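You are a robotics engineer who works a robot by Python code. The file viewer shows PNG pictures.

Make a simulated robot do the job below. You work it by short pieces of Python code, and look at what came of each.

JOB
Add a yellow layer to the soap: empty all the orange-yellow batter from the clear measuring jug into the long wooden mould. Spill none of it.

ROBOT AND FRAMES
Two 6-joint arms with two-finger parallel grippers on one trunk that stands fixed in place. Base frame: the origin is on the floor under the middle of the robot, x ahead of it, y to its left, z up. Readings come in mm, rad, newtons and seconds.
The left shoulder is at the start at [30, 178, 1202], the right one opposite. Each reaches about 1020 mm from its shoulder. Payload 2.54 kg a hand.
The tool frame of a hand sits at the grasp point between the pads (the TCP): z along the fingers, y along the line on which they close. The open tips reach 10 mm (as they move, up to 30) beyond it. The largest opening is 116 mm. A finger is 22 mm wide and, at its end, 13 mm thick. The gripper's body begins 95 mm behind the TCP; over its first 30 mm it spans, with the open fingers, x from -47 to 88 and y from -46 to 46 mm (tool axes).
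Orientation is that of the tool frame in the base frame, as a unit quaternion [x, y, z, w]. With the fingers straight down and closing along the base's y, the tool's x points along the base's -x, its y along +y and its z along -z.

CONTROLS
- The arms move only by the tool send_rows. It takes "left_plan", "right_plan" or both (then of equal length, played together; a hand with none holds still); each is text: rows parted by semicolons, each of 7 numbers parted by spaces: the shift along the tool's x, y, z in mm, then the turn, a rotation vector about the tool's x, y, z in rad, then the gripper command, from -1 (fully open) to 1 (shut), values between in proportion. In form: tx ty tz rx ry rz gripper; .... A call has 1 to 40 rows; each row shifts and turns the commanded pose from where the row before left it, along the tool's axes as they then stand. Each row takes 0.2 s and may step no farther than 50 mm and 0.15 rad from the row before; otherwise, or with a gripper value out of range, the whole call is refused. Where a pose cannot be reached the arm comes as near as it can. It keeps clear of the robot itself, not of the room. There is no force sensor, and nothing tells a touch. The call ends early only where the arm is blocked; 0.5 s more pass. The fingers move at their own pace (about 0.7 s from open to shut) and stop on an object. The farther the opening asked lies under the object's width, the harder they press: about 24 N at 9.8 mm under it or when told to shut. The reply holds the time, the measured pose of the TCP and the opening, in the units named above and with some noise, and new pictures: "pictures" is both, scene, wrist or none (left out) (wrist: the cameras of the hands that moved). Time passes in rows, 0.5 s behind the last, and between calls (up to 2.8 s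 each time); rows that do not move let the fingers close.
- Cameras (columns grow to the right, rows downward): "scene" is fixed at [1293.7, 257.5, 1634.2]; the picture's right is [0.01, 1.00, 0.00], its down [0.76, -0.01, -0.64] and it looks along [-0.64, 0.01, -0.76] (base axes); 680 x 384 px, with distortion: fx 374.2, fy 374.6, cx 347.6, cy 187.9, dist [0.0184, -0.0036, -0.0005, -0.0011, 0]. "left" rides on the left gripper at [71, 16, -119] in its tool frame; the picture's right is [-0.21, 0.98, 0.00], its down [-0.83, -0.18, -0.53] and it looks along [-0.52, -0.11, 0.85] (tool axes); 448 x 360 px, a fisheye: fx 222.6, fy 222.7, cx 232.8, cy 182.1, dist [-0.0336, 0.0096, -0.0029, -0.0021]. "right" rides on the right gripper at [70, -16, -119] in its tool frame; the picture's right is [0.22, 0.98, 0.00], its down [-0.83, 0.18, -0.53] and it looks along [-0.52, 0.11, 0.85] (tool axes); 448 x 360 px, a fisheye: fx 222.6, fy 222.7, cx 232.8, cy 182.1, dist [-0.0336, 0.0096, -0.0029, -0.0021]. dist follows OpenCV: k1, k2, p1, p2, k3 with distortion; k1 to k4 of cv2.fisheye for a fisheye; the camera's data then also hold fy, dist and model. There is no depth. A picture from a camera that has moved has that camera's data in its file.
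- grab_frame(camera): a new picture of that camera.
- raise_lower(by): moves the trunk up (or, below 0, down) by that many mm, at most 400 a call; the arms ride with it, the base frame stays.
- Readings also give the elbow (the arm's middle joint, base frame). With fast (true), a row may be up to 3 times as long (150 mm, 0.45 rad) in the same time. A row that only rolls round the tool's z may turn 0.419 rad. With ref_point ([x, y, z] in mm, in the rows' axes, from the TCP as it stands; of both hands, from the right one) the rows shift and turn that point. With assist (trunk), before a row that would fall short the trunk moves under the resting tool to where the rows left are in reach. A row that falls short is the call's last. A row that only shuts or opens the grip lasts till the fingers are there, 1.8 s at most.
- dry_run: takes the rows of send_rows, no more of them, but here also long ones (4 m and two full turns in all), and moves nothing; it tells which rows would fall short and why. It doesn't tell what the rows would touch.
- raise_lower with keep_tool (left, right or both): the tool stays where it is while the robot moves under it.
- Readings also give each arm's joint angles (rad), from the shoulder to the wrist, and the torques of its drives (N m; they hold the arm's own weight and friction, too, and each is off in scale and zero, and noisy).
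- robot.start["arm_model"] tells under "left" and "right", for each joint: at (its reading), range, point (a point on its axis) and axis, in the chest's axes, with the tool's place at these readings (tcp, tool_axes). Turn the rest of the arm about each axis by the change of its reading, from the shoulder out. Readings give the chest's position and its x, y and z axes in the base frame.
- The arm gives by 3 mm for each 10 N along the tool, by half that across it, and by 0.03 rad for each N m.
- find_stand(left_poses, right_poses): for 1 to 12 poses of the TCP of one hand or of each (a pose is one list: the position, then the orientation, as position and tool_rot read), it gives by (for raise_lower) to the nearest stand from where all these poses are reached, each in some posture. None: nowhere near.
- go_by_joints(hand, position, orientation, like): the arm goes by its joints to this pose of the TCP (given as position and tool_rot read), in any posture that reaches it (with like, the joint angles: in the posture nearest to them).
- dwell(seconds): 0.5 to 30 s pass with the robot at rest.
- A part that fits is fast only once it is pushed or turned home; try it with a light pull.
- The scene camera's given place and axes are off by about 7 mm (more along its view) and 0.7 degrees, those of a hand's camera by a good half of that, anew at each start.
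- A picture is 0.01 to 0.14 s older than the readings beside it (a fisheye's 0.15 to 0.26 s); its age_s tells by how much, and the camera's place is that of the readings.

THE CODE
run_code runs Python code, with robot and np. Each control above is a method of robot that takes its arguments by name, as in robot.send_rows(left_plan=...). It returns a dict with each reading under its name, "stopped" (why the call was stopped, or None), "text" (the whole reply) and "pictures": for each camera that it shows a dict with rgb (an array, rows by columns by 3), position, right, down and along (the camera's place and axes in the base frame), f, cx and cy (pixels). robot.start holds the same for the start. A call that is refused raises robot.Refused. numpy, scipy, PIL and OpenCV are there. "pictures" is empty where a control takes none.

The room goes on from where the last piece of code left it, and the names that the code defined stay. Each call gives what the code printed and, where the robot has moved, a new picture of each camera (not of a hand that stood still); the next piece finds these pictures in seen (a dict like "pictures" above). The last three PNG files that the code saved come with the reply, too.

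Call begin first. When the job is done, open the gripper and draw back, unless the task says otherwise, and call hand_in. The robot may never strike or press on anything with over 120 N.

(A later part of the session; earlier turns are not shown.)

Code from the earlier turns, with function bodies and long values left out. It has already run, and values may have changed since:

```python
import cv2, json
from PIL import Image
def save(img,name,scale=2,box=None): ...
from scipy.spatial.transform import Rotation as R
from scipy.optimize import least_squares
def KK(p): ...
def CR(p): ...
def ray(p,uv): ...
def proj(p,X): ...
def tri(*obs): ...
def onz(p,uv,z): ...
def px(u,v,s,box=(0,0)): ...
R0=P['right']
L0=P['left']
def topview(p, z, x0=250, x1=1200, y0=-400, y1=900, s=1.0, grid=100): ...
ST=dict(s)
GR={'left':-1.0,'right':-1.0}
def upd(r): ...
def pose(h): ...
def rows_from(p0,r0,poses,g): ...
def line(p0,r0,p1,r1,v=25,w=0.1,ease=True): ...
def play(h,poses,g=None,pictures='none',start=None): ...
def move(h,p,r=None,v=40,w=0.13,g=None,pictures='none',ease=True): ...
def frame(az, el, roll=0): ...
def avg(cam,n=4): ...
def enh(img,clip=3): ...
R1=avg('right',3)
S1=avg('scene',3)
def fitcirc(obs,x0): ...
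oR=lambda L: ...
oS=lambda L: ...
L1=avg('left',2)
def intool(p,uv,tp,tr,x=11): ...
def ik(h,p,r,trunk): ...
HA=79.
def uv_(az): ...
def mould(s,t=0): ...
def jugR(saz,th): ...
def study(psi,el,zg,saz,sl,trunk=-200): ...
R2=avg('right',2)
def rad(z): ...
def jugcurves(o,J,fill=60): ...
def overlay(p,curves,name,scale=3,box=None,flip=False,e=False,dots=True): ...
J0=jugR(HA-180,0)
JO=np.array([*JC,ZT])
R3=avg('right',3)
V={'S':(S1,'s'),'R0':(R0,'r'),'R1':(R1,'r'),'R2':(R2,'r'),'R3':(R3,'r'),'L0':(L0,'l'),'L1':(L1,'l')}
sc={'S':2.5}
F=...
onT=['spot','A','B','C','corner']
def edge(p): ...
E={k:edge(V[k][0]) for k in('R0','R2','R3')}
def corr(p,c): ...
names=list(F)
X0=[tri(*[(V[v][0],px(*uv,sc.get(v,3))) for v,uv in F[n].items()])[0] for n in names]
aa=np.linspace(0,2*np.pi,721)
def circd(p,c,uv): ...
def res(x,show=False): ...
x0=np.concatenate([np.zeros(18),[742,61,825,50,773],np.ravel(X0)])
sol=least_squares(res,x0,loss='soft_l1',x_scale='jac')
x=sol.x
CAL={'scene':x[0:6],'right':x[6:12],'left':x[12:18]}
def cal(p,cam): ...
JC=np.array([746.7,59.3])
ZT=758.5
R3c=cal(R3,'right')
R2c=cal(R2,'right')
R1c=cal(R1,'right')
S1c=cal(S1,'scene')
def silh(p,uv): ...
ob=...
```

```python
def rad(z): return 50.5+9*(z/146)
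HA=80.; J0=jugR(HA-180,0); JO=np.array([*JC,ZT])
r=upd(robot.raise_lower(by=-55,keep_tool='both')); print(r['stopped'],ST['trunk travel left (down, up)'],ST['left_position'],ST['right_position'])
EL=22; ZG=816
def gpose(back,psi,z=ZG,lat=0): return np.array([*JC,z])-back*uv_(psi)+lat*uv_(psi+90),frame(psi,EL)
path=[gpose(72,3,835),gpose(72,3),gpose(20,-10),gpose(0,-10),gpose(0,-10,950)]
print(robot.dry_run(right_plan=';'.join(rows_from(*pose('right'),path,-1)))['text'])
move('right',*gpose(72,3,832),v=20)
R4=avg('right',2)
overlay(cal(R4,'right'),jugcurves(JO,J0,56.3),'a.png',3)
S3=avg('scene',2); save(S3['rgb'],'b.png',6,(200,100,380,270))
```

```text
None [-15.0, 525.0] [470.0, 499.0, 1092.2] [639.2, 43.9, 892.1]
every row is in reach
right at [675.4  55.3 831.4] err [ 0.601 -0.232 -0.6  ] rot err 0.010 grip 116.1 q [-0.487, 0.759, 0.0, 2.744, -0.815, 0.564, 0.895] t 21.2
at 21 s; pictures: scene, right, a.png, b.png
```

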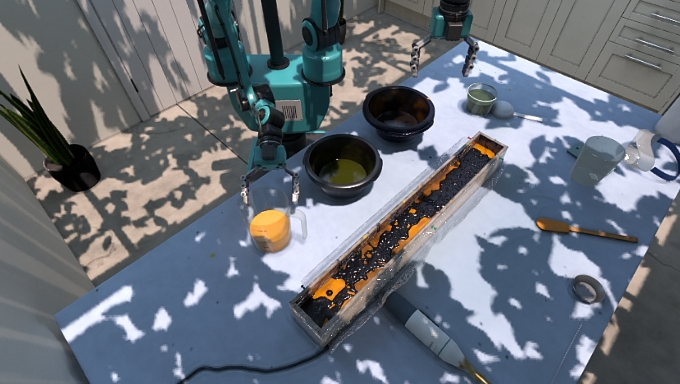

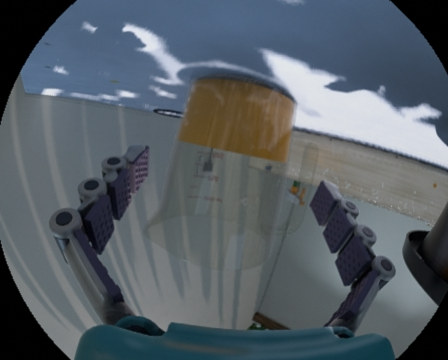

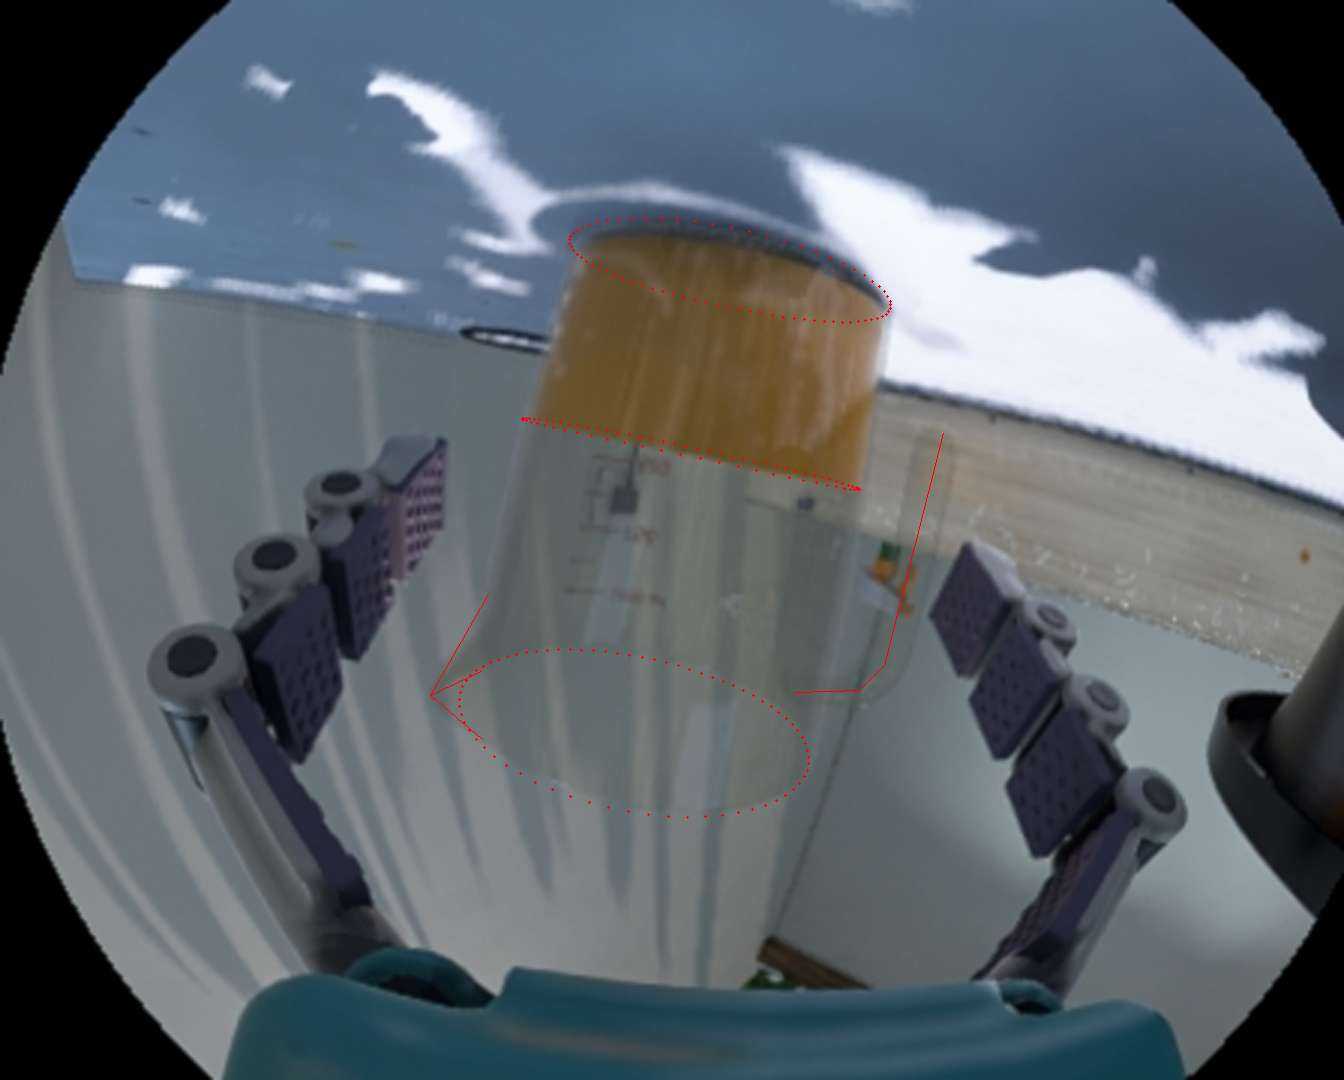

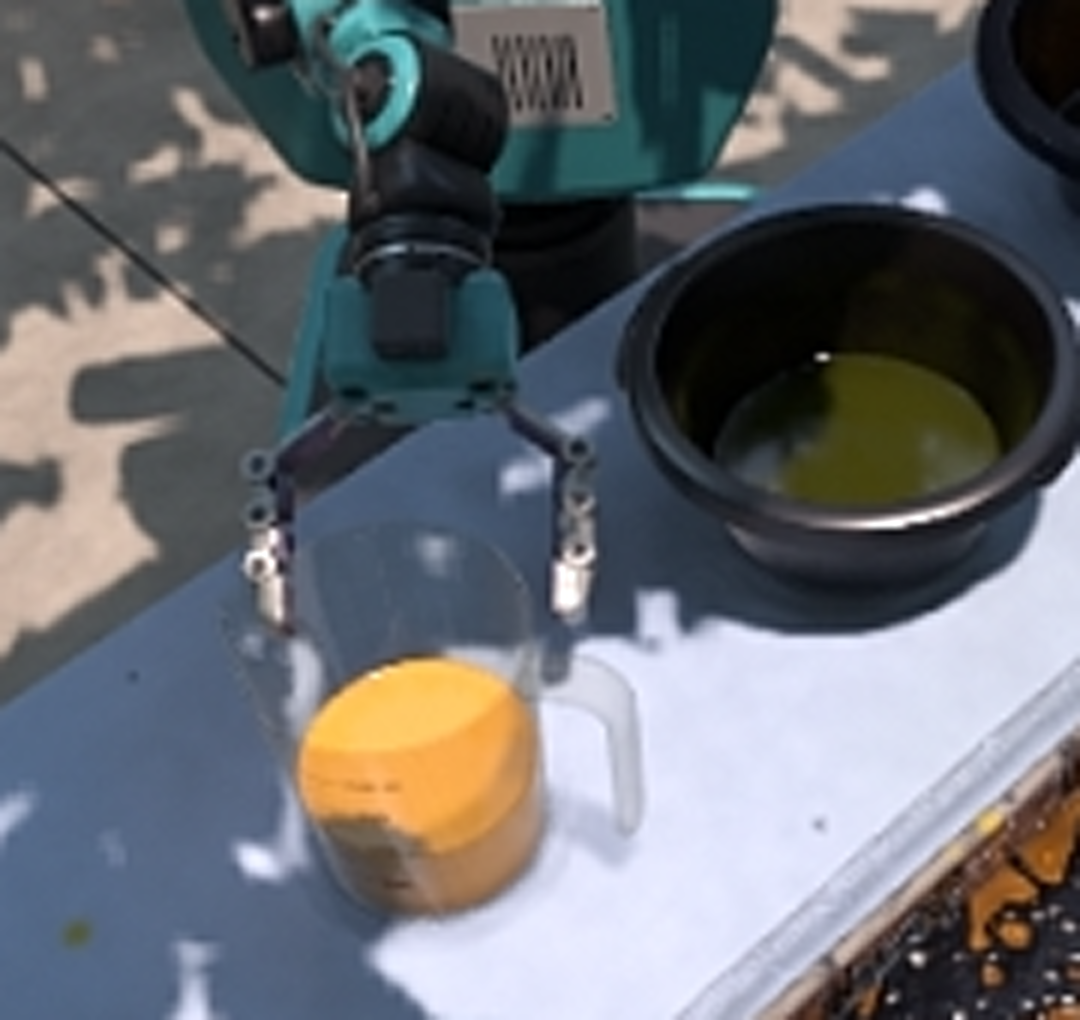

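```python
p0,r0=pose('right')
path=line(p0,r0,*gpose(60,-2),v=12,w=.05); path+=line(*path[-1],*gpose(30,-10),v=12,w=.05)
play('right',path)
print(pose('right')[0],gpose(30,-10)[0],(pose('right')[1].inv()*frame(-10,EL)).as_rotvec(),ST['right_joint torques'])
R5=avg('right',2); R5c=cal(R5,'right'); tp,tr=pose('right')
for nm,uv in dict(k1=(341,484),b1=(1050,617),k2=(274,555),b2=(1100,696),k3=(190,657),b3=(1157,795),tipin=(445,438),btip=(965,543)).items(): print(nm,intool(R5c,px(*uv,3),tp,tr))
overlay(R5c,jugcurves(JO,J0,56.3),'a.png',3)
S3=avg('scene',2); save(S3['rgb'],'b.png',6,(200,100,380,270))
```

```text
[719.   64.6 817.6] [717.156  64.509 816.   ] [-0.004 -0.005 -0.001] [-0.53, -28.15, 0.13, -13.65, -1.38, -0.89, 0.03]
k1 [ 11.    -69.503 -19.936]
b1 [ 11.     71.803 -18.859]
k2 [ 11.    -70.051 -43.928]
b2 [ 11.     72.494 -42.956]
k3 [ 11.    -70.384 -68.457]
b3 [ 11.     73.327 -67.27 ]
tipin [ 11.    -57.567   5.756]
btip [11.    59.195  6.045]
at 23 s; pictures: scene, right, a.png, b.png
```

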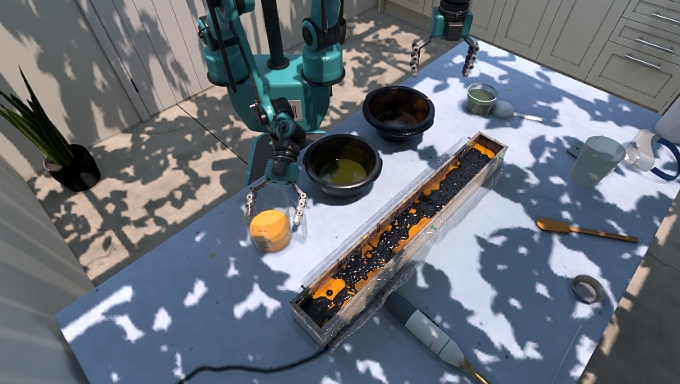

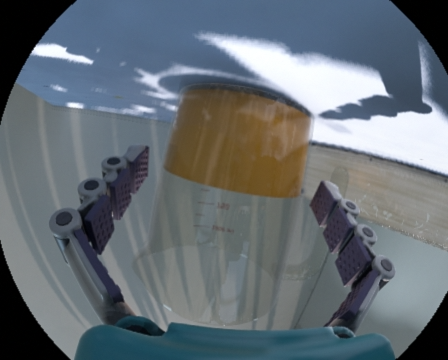

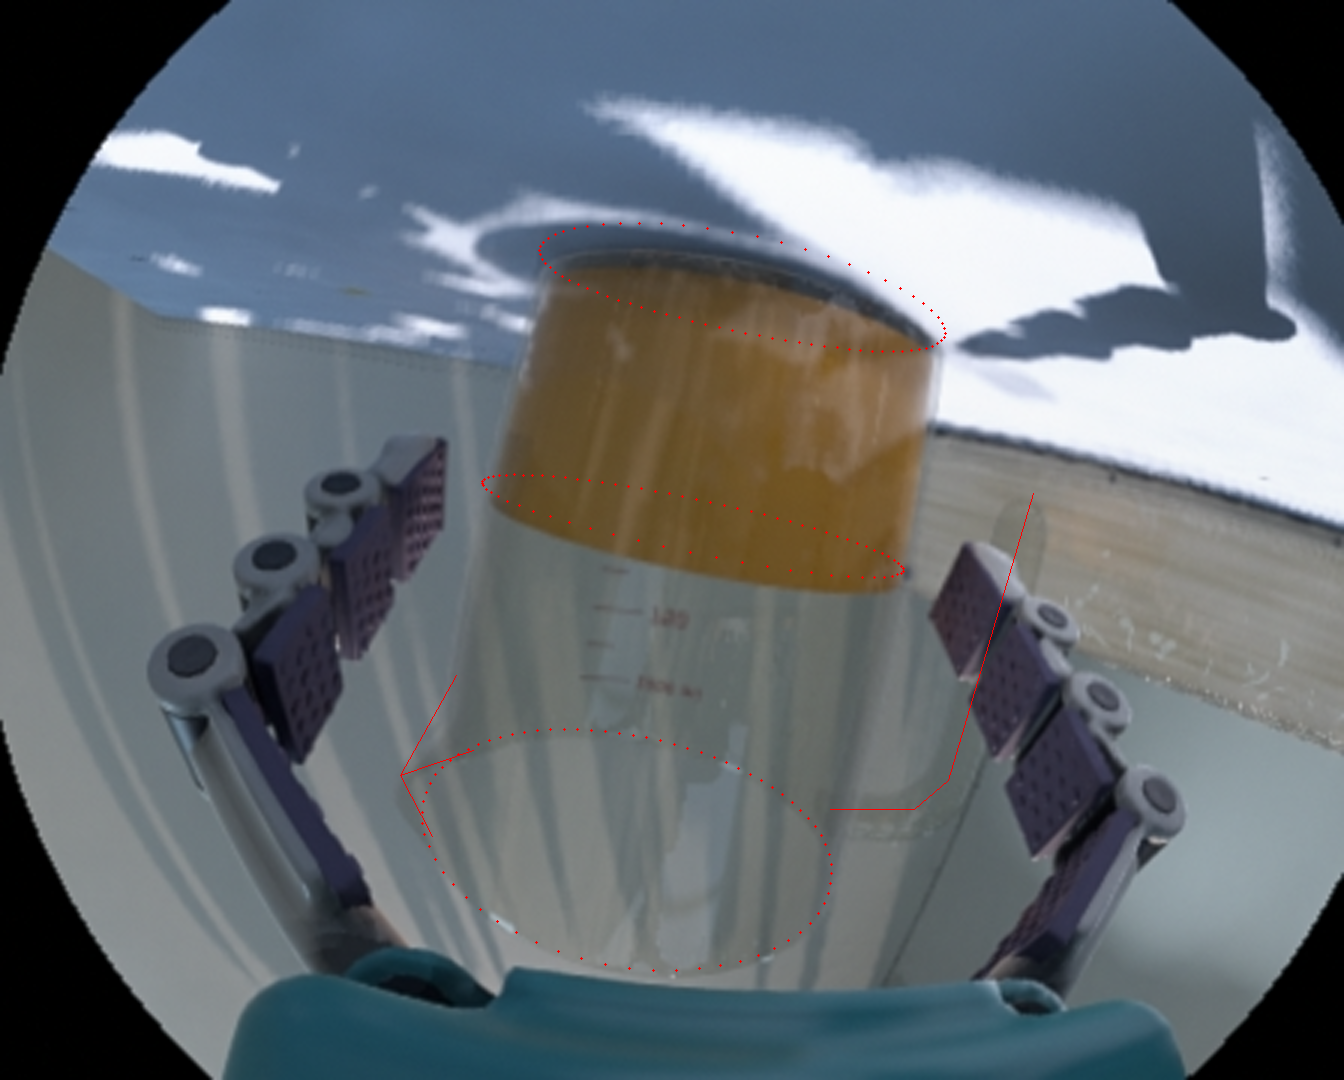

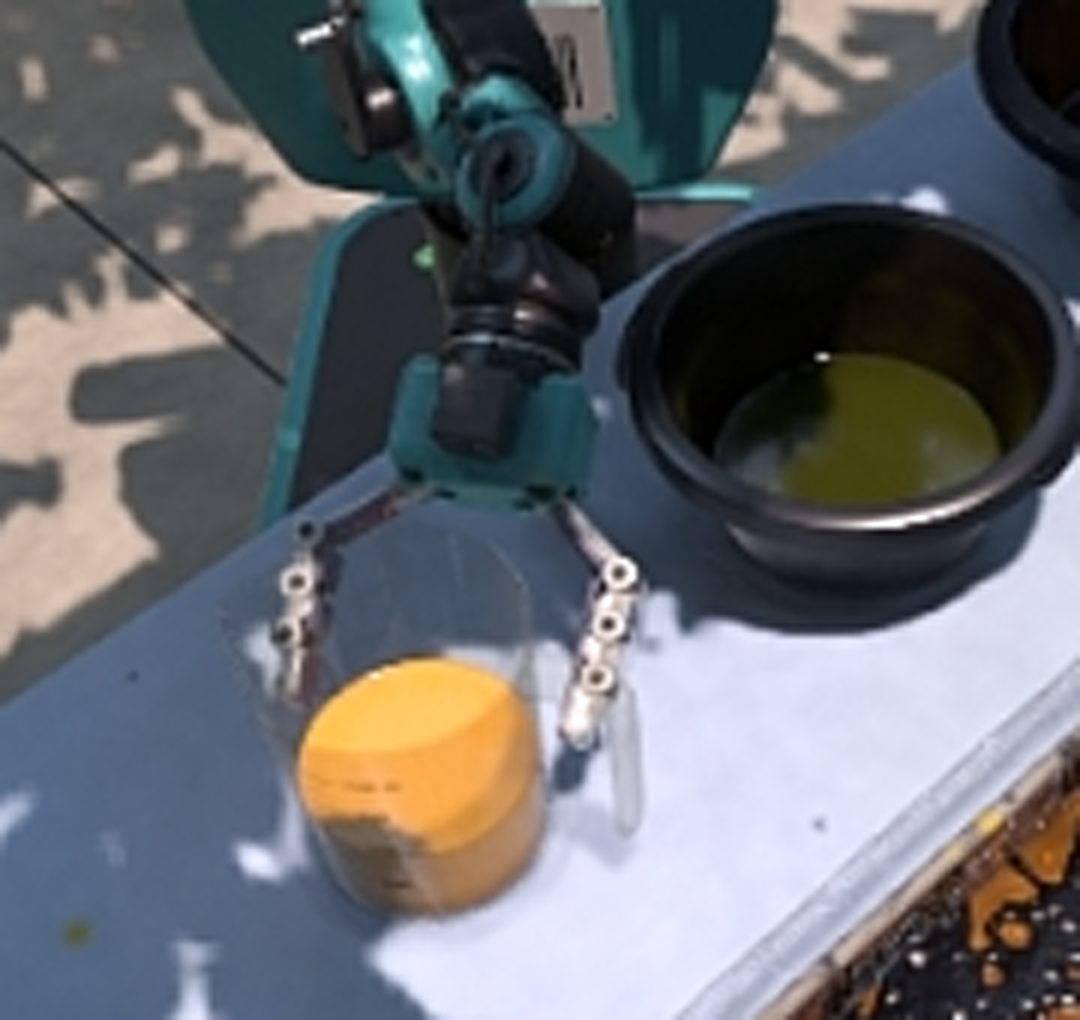

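```python
move('right',*gpose(-2,-10,817,-0.3),v=6,w=.05)
R6=avg('right',2); R6c=cal(R6,'right')
overlay(R6c,jugcurves(JO,J0,56.3),'a.png',3)
S4=avg('scene',2); save(S4['rgb'],'b.png',6,(200,100,380,270))
```

```text
right at [745.6  59.6 816. ] err [-3.018  0.943 -1.   ] rot err 0.006 grip 116.1 q [-0.513, 0.922, 0.0, 2.552, -1.004, 0.777, 1.145] t 25.1
at 25 s; pictures: scene, right, a.png, b.png
```

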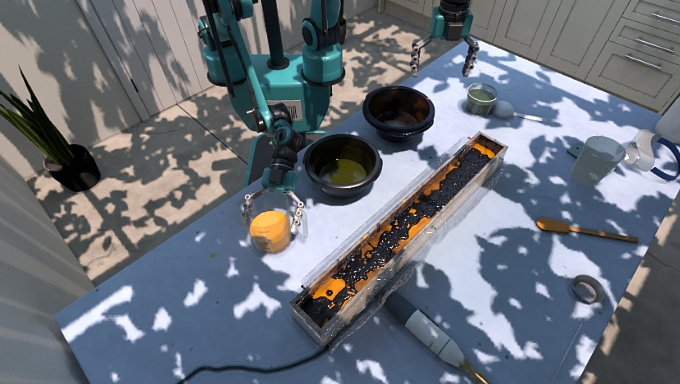

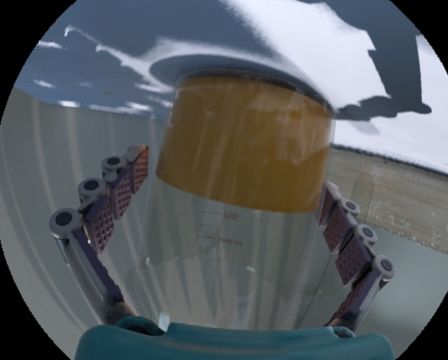

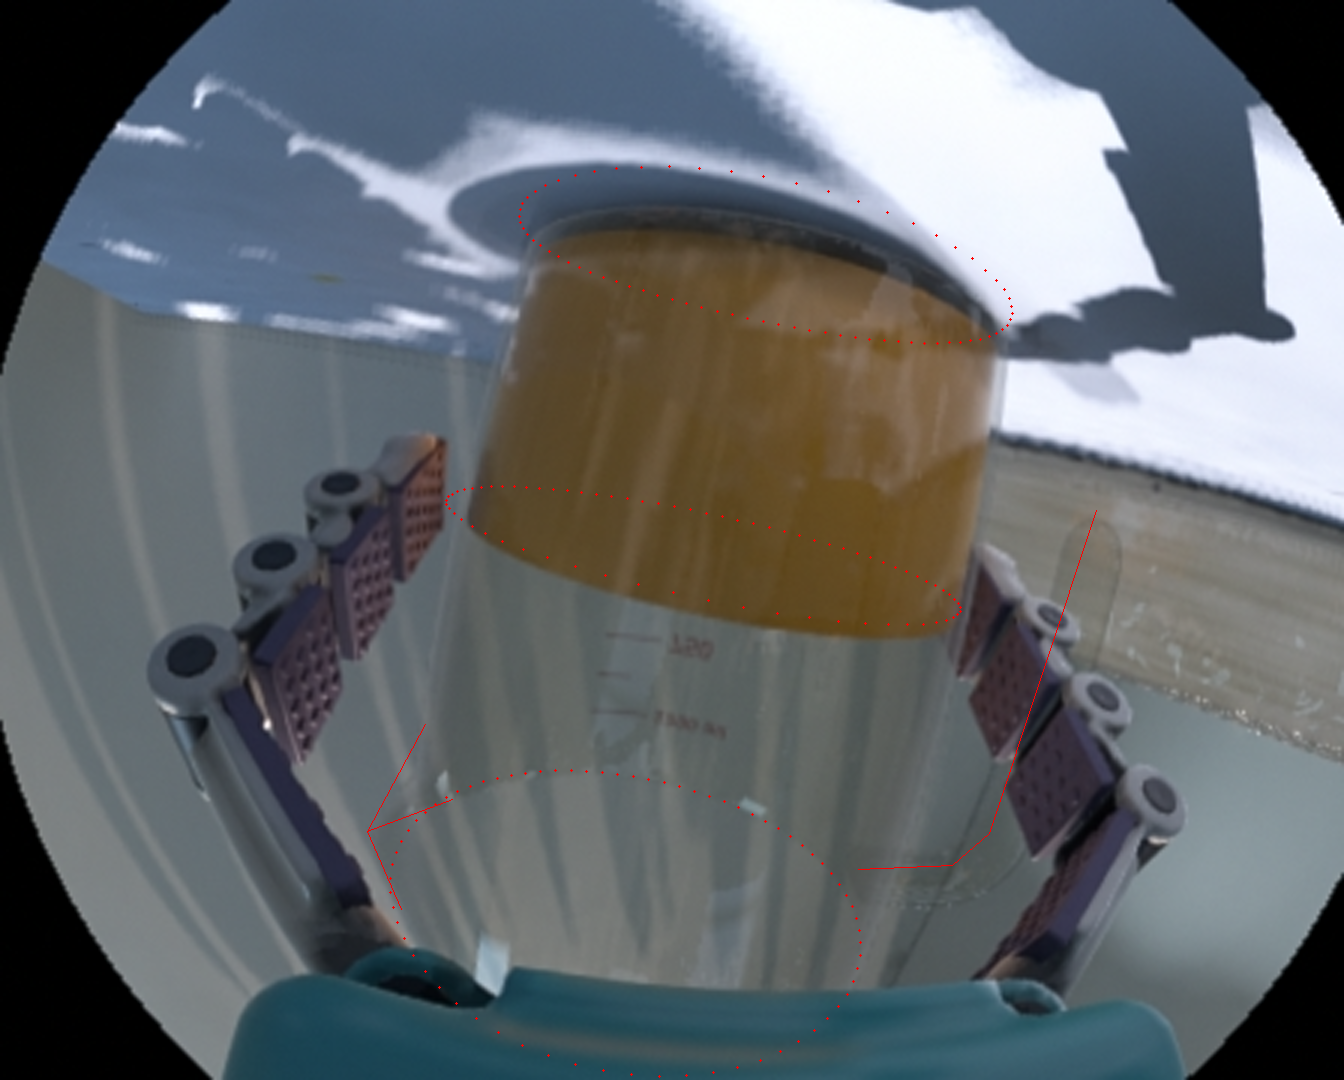

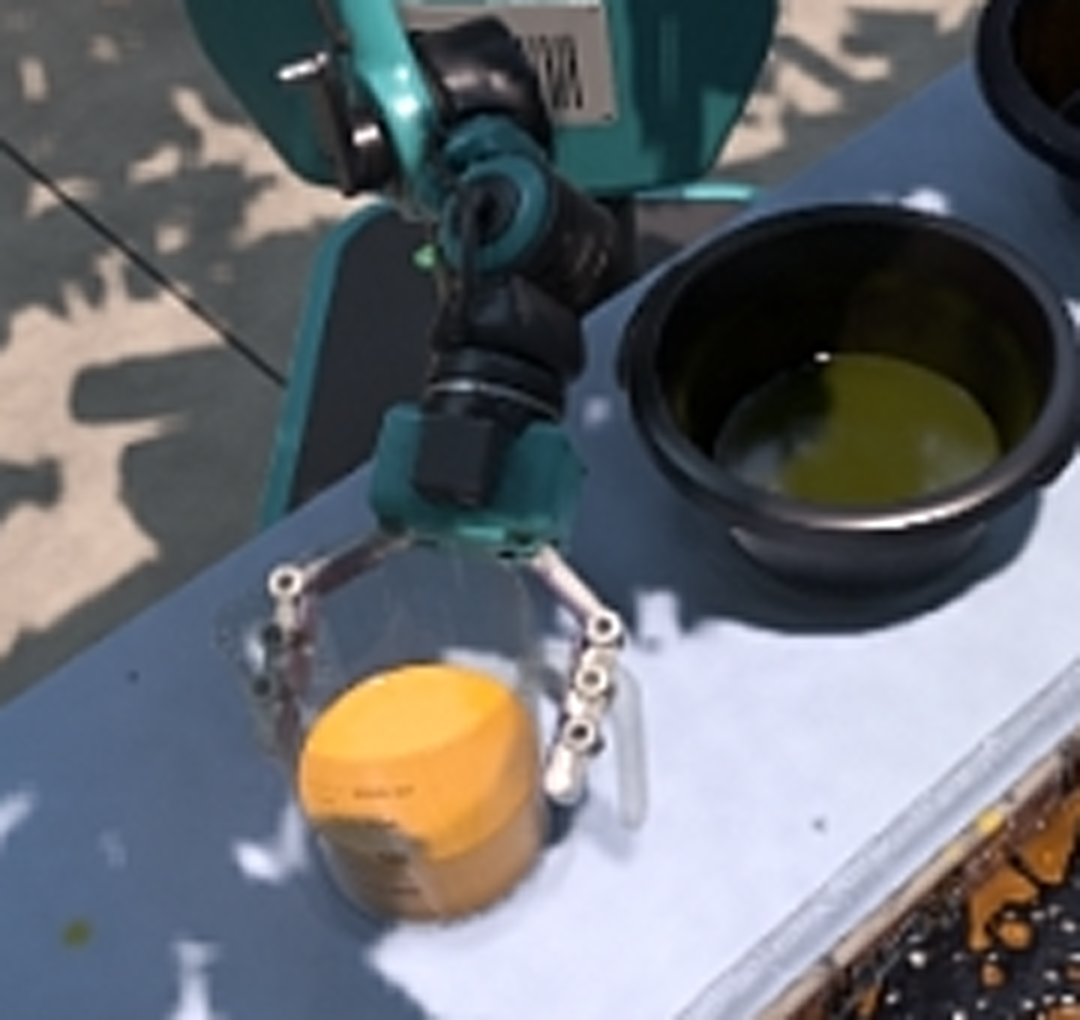

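```python
print(ST['right_position'],ST['right_joint torques'])
move('right',*gpose(4,-10,817,0),v=6,w=.05)
R7=avg('right',2); R7c=cal(R7,'right')
overlay(R7c,jugcurves(JO,J0,56.3),'a.png',3)
S5=avg('scene',3)
bx=(225,165,325,265)
im=np.concatenate([enh(q['rgb'][bx[1]:bx[3],bx[0]:bx[2]],2) for q in(S3,S4,S5)],1); save(im,'b.png',6)
L2_=avg('left',2); save(L2_['rgb'],'c.png',7,(0,160,150,290))
print(ST['right_position'],ST['right_joint torques'])
```

```text
[745.6, 59.6, 816.0] [0.25, -28.4, -0.44, -14.17, -1.11, -1.18, -0.05]
right at [744.9  59.5 815.3] err [ 2.139 -0.495 -1.7  ] rot err 0.006 grip 116.1 q [-0.513, 0.92, 0.0, 2.562, -1.011, 0.766, 1.147] t 25.7
[744.9, 59.5, 815.3] [-0.92, -29.73, 0.17, -13.95, -1.1, -1.17, 0.05]
at 26 s; pictures: scene, a.png, b.png, c.png
```

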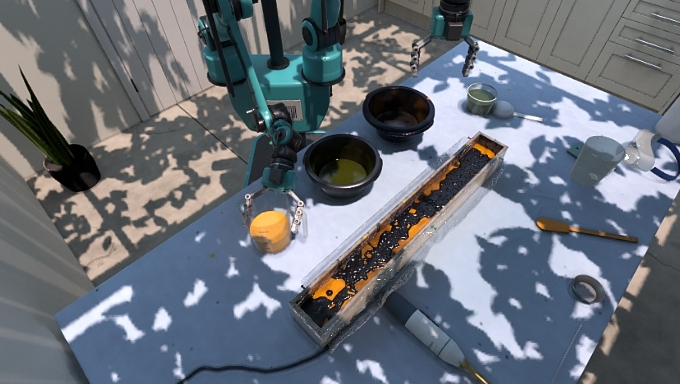

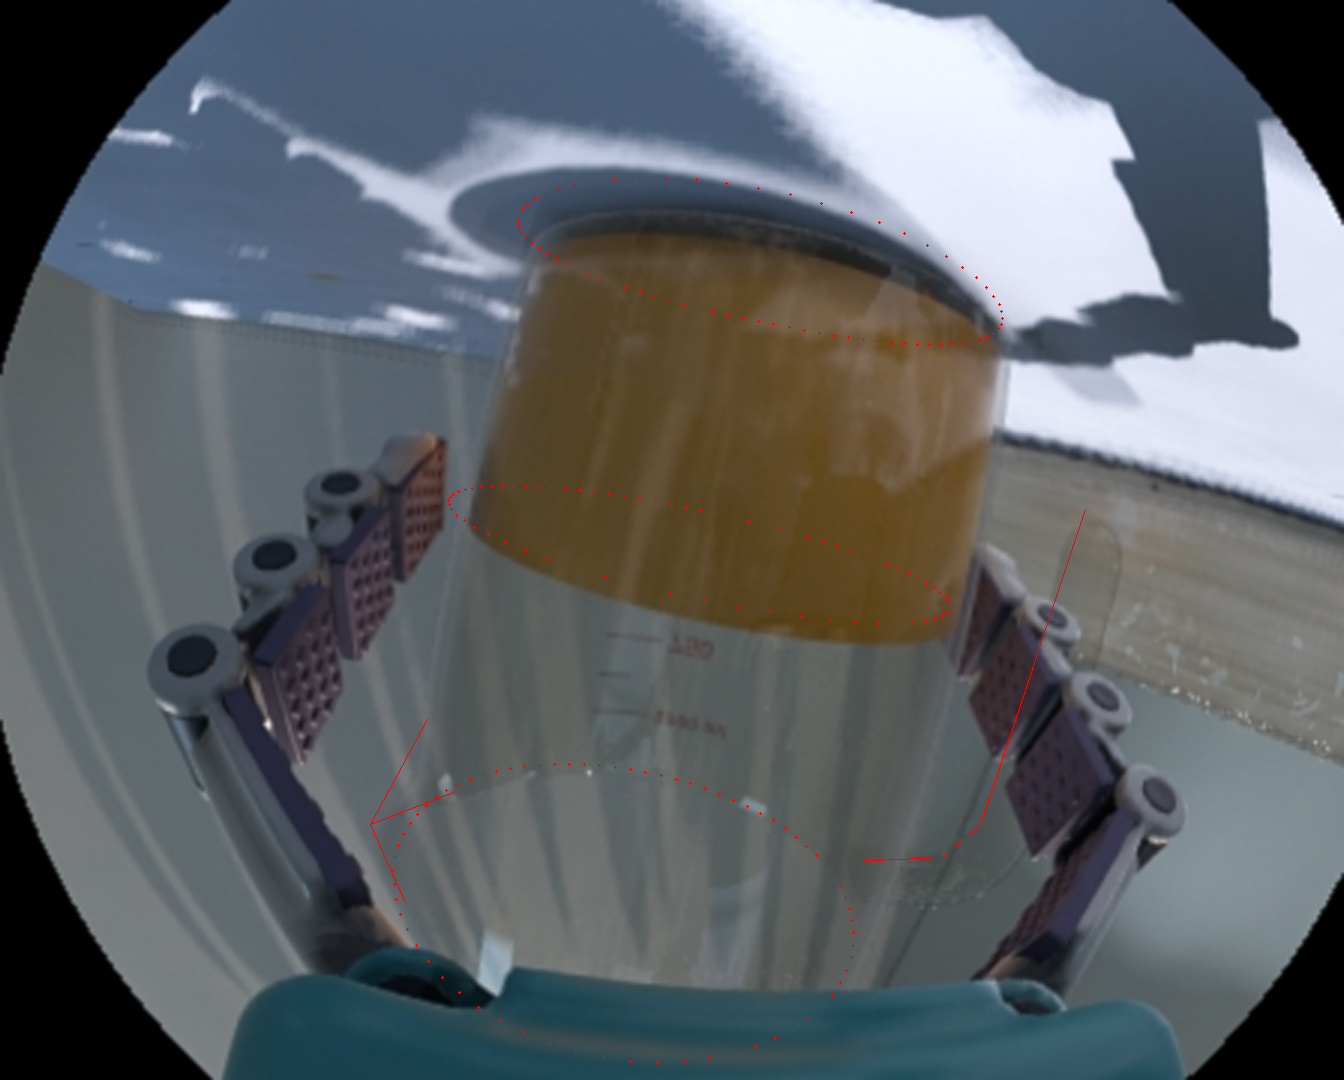

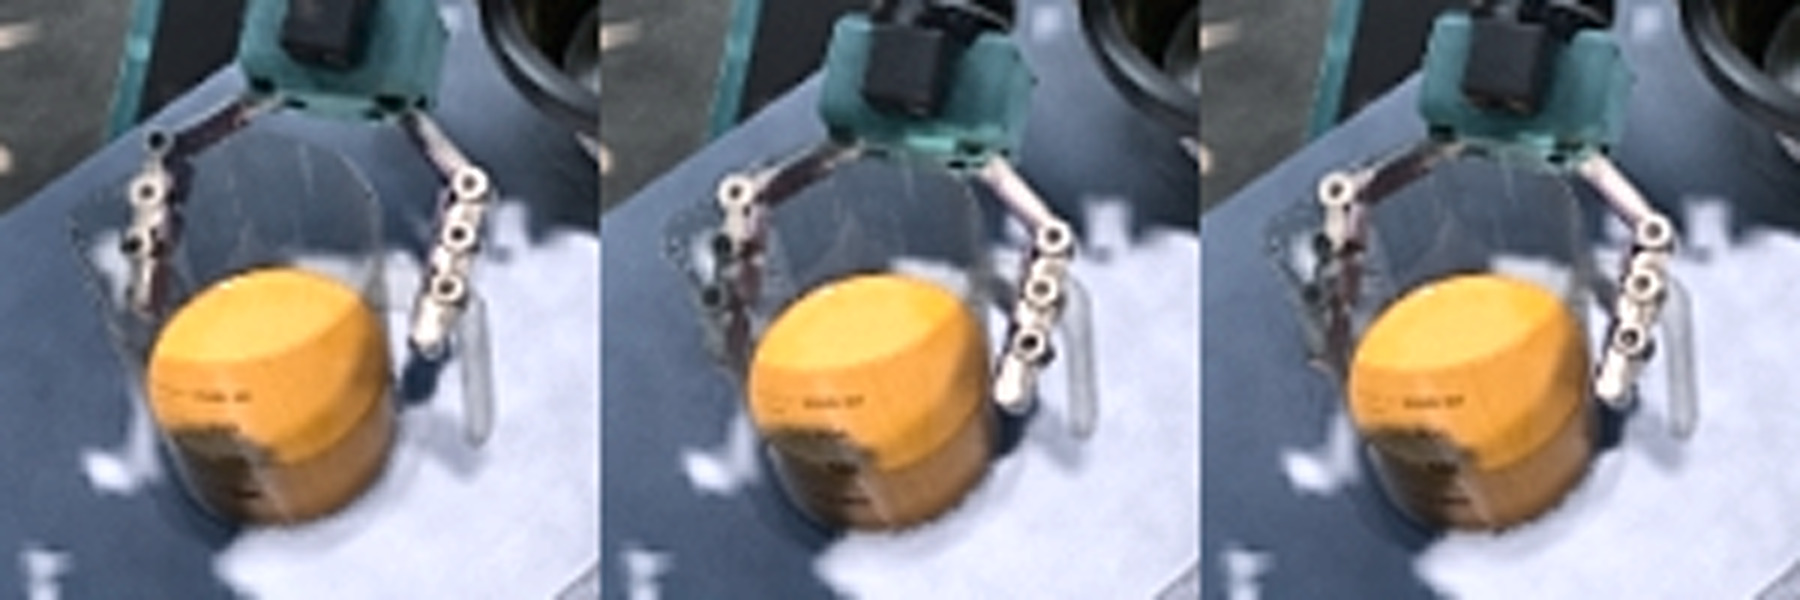

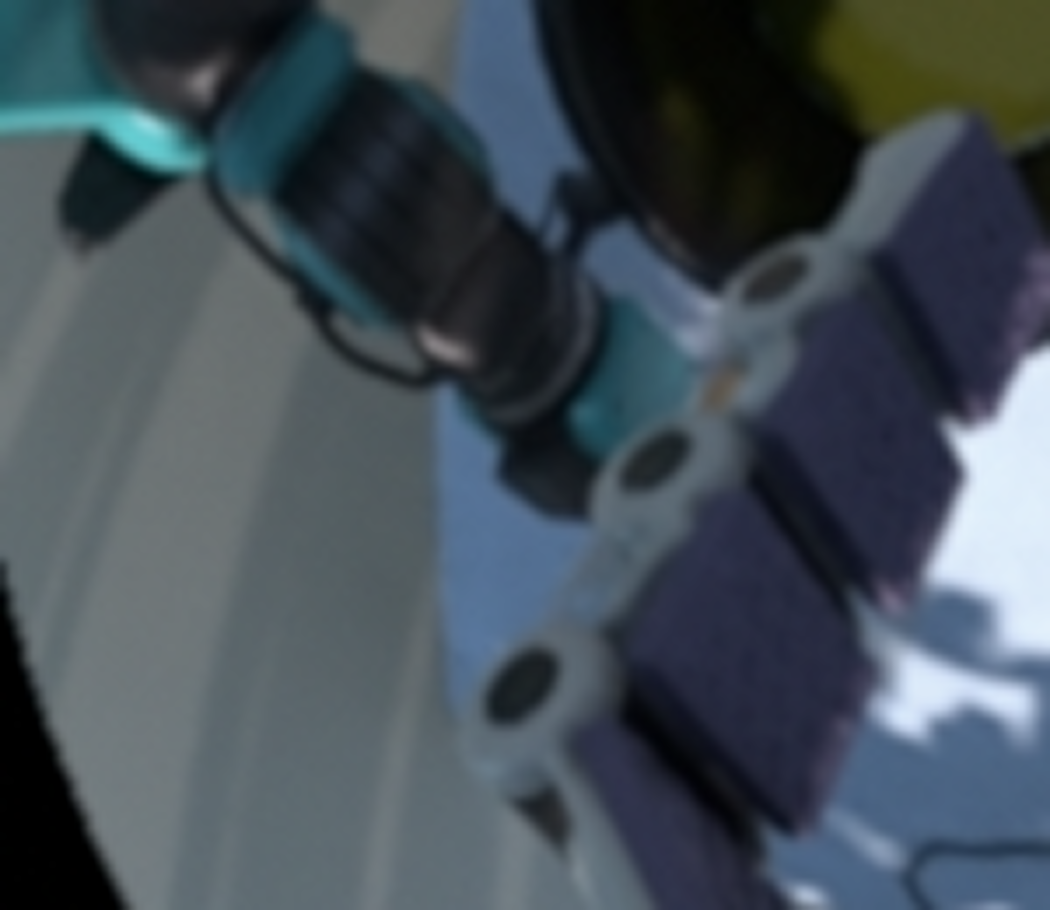

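```python
def dists(p,uvs,c):
    out=[]
    for uv in uvs:
        o,d=ray(p,uv); t=((c-o[:2])@d[:2])/(d[:2]@d[:2]); X=o+t*d; out.append(np.linalg.norm(X[:2]-c)-(51.4+(X[2]-815)*0.06))
    return out
def fitj(p,uvs):
    r=least_squares(lambda c:dists(p,[px(*q,3) for q in uvs],c),JC); return r.x,r.fun.round(1)
print('before',fitj(R5c,[(492,505),(515,410),(548,292),(900,583),(919,470),(934,360)]))
print('now',fitj(R7c,[(470,530),(492,420),(533,270),(962,632),(987,480),(1000,345)]))
def orange_c(p):
    im=p['rgb'][195:265,235:305].astype(float); m=np.clip((im[...,0]-im[...,2]-20)/40,0,1); ys,xs=np.mgrid[195:265,235:305]; return np.array([(m*xs).sum(),(m*ys).sum()])/m.sum()
a,b=orange_c(S3),orange_c(S5); print(a,b,onz(S1c,b,800)-onz(S1c,a,800))
for nm,p,uv in(('before',R5c,(1022,515)),('now',R7c,(1092,540))):
    o,d=ray(p,px(*uv,3)); print(nm,o,d)
print(tri((R7c,px(1092,535,3)),(cal(S5,'scene'),px(631,820,6,(200,100)))),tri((R5c,px(1022,515,3)),(S1c,px(626,826,6,(200,100)))))
```

```text
before (array([749.643,  60.901]), array([ 0. , -0. ,  0. ,  0.2, -0.1, -0.1]))
now (array([747.137,  63.3  ]), array([-0.5,  0.1,  0.4,  1. , -0. , -1. ]))
[270.846 227.992] [271.086 229.023] [3.279 1.013 0.   ]
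before [583.169  71.93  796.163] [ 0.919  0.394 -0.004]
now [609.188  66.25  793.891] [0.865 0.501 0.01 ]
(array([766.565, 153.897, 793.833]), [2.8, 2.8]) (array([771.493, 151.047, 795.144]), [1.4, 1.4])
at 26 s; pictures: none, as the robot has not moved
```

```python
JC0=JC.copy(); JC=np.array([748.0,62.0])
move('right',*gpose(-1,-7,816,0),v=3,w=.025)
def grip(h,g,n=1):
    r=upd(robot.send_rows(**{h+'_plan':';'.join(['0 0 0 0 0 0 %.3f'%g]*n),'pictures':'none'})); GR[h]=g; return r
for g in(-0.85,-0.7,1.0):
    grip('right',g); print(g,ST['right_grip_width'],ST['right_position'])
R8=avg('right',2); R8c=cal(R8,'right'); JO=np.array([*JC,761]); J0=jugR(-96,0)
overlay(R8c,jugcurves(JO,J0,56.3),'a.png',3)
S6=avg('scene',3)
im=np.concatenate([enh(q['rgb'][bx[1]:bx[3],bx[0]:bx[2]],2) for q in(S3,S5,S6)],1); save(im,'b.png',6)
```

```text
right at [748.7  62.  817.1] err [-0.293  0.122  1.1  ] rot err 0.004 grip 116.1 q [-0.499, 0.913, 0.0, 2.564, -0.969, 0.716, 1.098] t 26.7
-0.85 114.6 [748.4, 62.0, 817.3]
-0.7 114.6 [748.3, 62.0, 817.4]
1.0 114.6 [748.3, 62.0, 817.4]
at 28 s; pictures: scene, right, a.png, b.png
```

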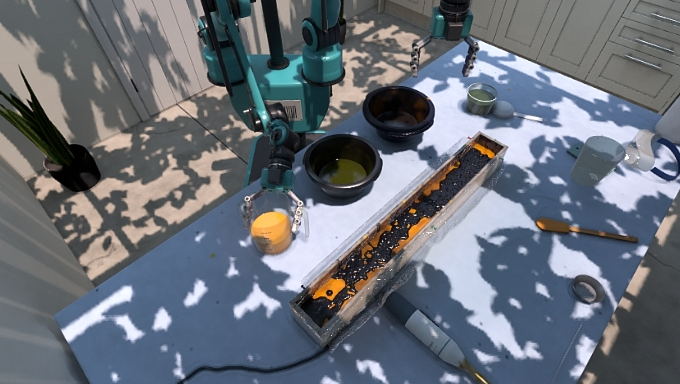

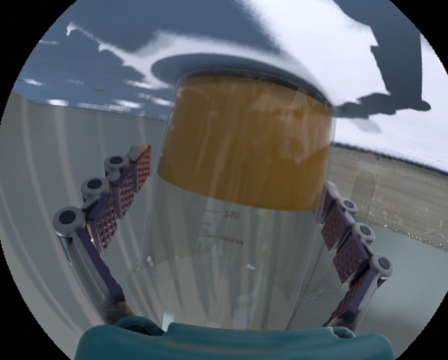

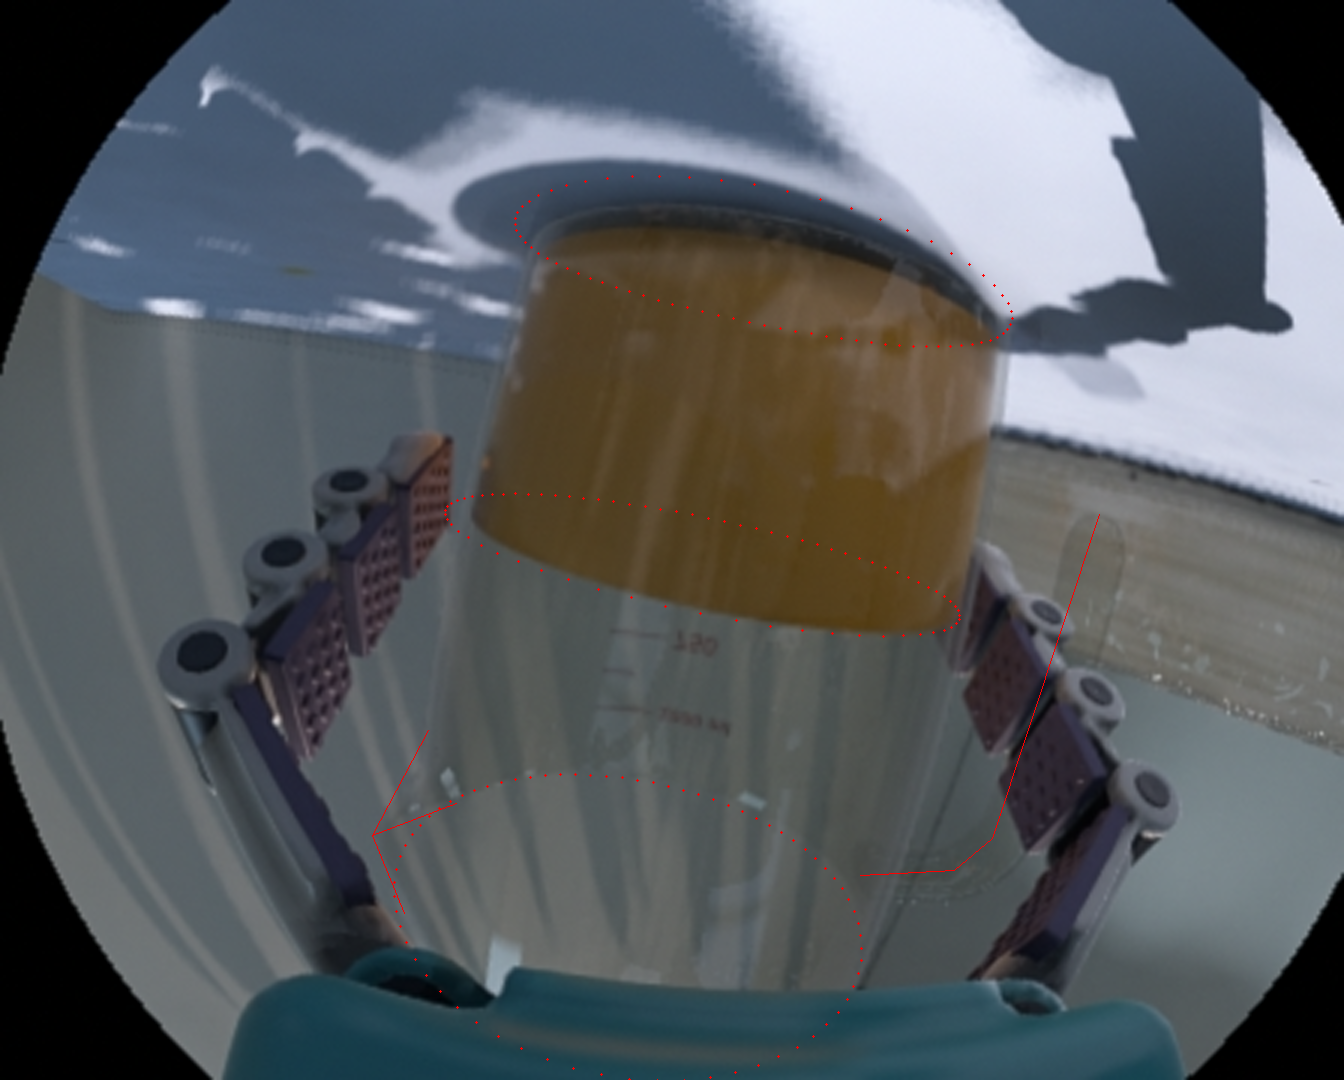

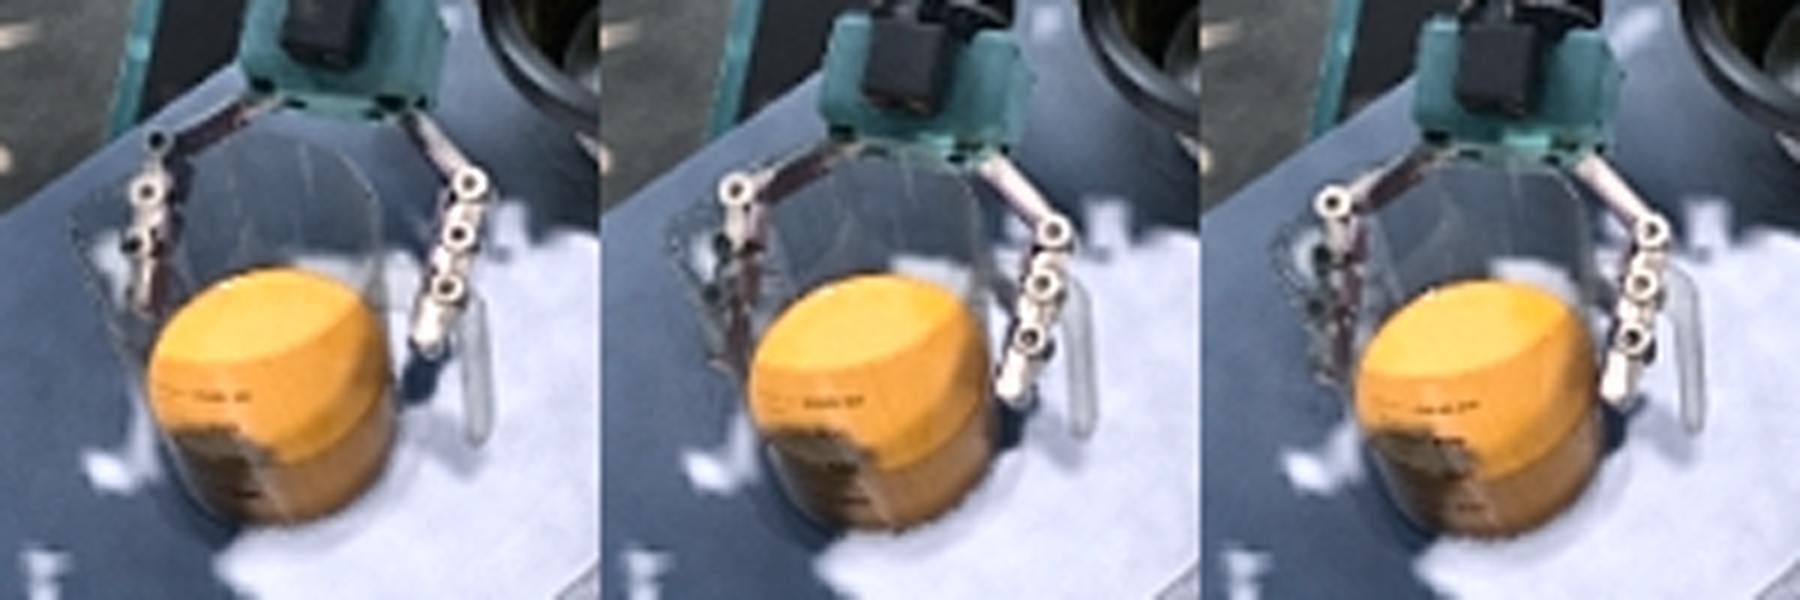

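```python
R8=avg('right',6); R8c=cal(R8,'right'); tp,tr=pose('right')
def subedge(p,n=14):
    im=cv2.GaussianBlur(p['rgb'].astype(np.float32),(0,0),.7); m=(im[...,0]-im[...,2])/(im[...,0]+im[...,2]+1)
    big=cv2.resize(m,None,fx=4,fy=4,interpolation=cv2.INTER_CUBIC)>0.2
    n_,lab=cv2.connectedComponents(big.astype(np.uint8)); l=lab[140*4,240*4]
    ct=max(cv2.findContours((lab==l).astype(np.uint8),0,1)[0],key=len)[:,0]
    return (ct+.5)/4-.5
def fitbody(p):
    ct=subedge(p); 
    # side edges: by height of the ray at the axis
    zs=[];keep=[]
    for uv in ct[::6]:
        o,d=ray(p,uv); t=((JC-o[:2])@d[:2])/(d[:2]@d[:2]); X=o+t*d; dd=np.linalg.norm(X[:2]-JC)
        if dd>44 and 775<X[2]<808: keep.append(uv)
    r=least_squares(lambda c:dists(p,keep,c),JC,loss='soft_l1'); return r.x,np.std(r.fun),len(keep)
for nm,p in(('R4',cal(R4,'right')),('R5',R5c),('R6',R6c),('R7',R7c),('R8',R8c)):
    try:
        c,sd,n=fitbody(p); M=CR(p)
        print(nm,c,round(sd,2),n)
    except Exception as e: print(nm,e)
print(tp)
for nm,uv in dict(k1=(349,482),b1=(1046,612),tipin=(452,437)).items(): print(nm,intool(R8c,px(*uv,3),tp,tr))
save(R8['rgb'],'a.png',10,(110,130,190,220)); save(R8['rgb'],'b.png',10,(295,160,385,260))
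```

```text
R4 [756.819  63.273] 0.78 42
R5 [758.065  61.717] 0.81 56
R6 [758.107  62.624] 0.7 67
R7 [754.519  63.829] 1.66 68
R8 [756.932  64.589] 1.88 44
[748.3  62.  817.4]
k1 [ 11.    -67.888 -19.062]
b1 [ 11.     69.671 -17.726]
tipin [ 11.    -56.01    6.019]
at 28 s; pictures: a.png, b.png
```

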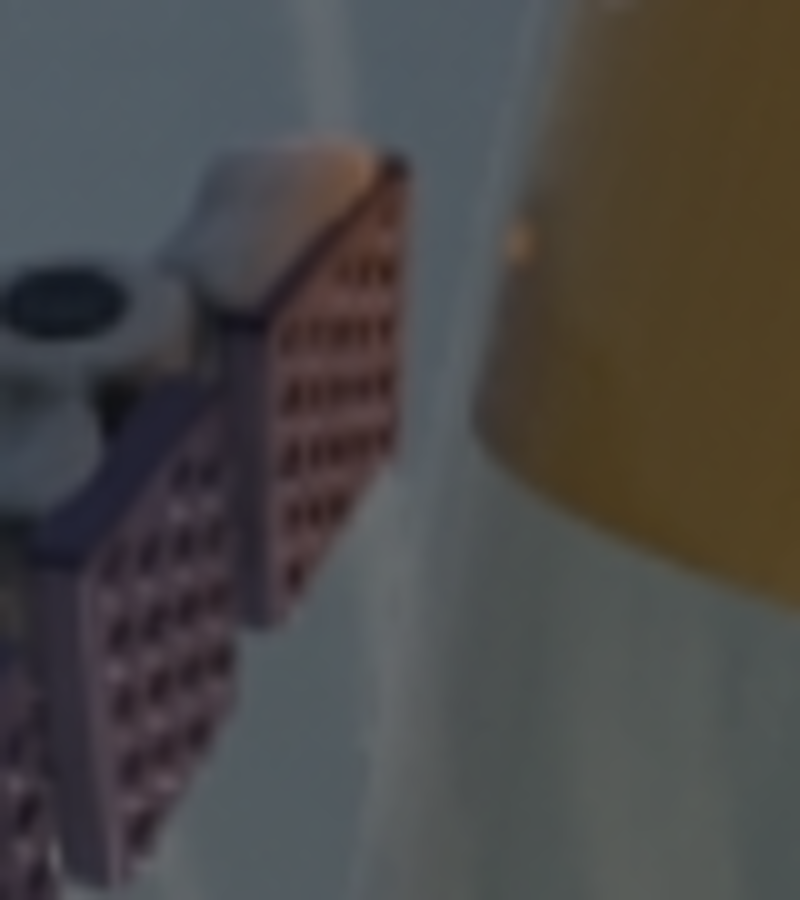

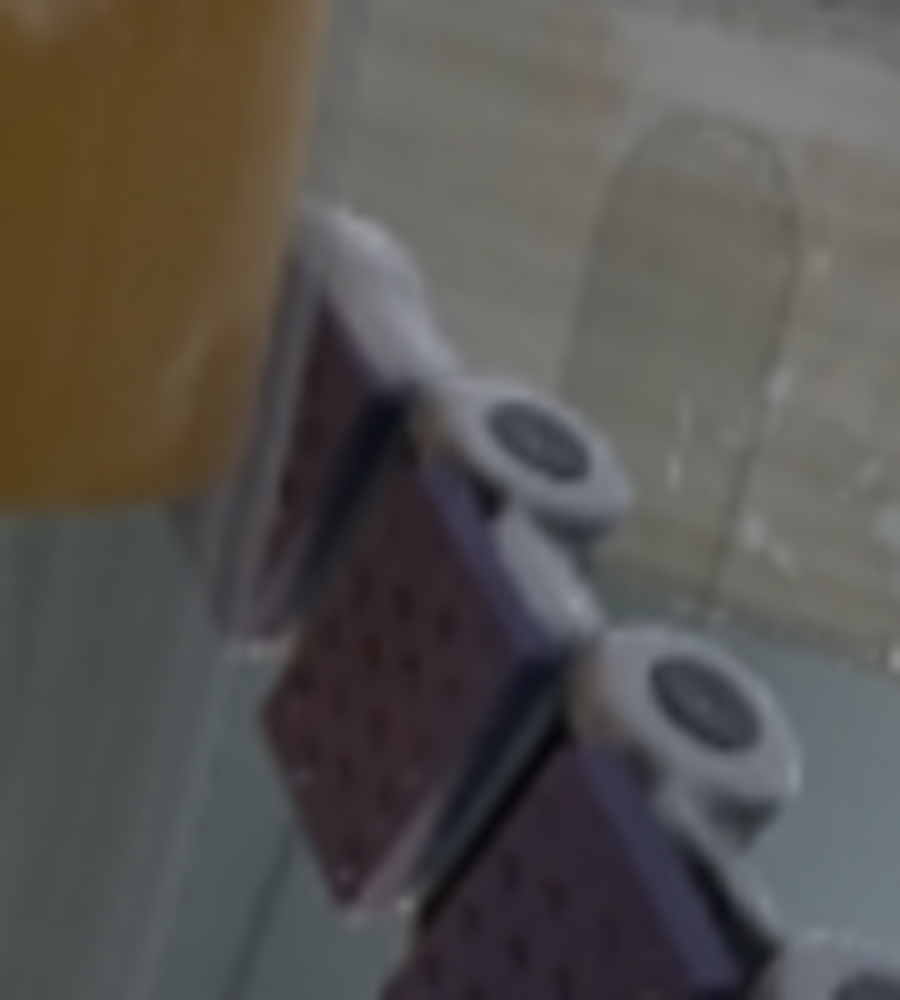

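```python
G0=pose('right'); print(ST['right_joint torques'])
move('right',G0[0]+[0,0,14],v=5)
A=avg('right',2); upd(robot.dwell(seconds=1.5)); B=avg('right',2)
print(ST['right_joint torques'],ST['right_grip_width'])
def shift(a,b,box):
    f=lambda p:cv2.GaussianBlur((p['rgb'][box[1]:box[3],box[0]:box[2],0].astype(np.float32)-p['rgb'][box[1]:box[3],box[0]:box[2],2]),(0,0),1)
    t=f(a)[8:-8,8:-8]; m=cv2.matchTemplate(f(b),t,cv2.TM_CCOEFF_NORMED); m=cv2.resize(m,None,fx=8,fy=8,interpolation=cv2.INTER_CUBIC); _,mx,_,loc=cv2.minMaxLoc(m); return (np.array(loc)+.5)/8-.5-8,round(mx,2)
print(shift(R8,A,(150,60,345,225)),shift(A,B,(150,60,345,225)))
save(np.concatenate([R8['rgb'],B['rgb']],1),'a.png',2)
```

```text
[0.55, -29.24, 0.21, -13.55, -1.47, -0.95, 0.13]
right at [748.1  61.4 830.9] err [-0.2 -0.6 -0.5] rot err 0.004 grip 115.7 q [-0.497, 0.88, 0.0, 2.541, -0.97, 0.712, 1.096] t 30.0
[-0.2, -30.61, -0.13, -15.28, -2.02, -1.39, 0.07] 115.7
(array([ 0.562, -8.312]), 0.8) (array([-0.188, -0.438]), 1.0)
at 31 s; pictures: scene, right, a.png
```

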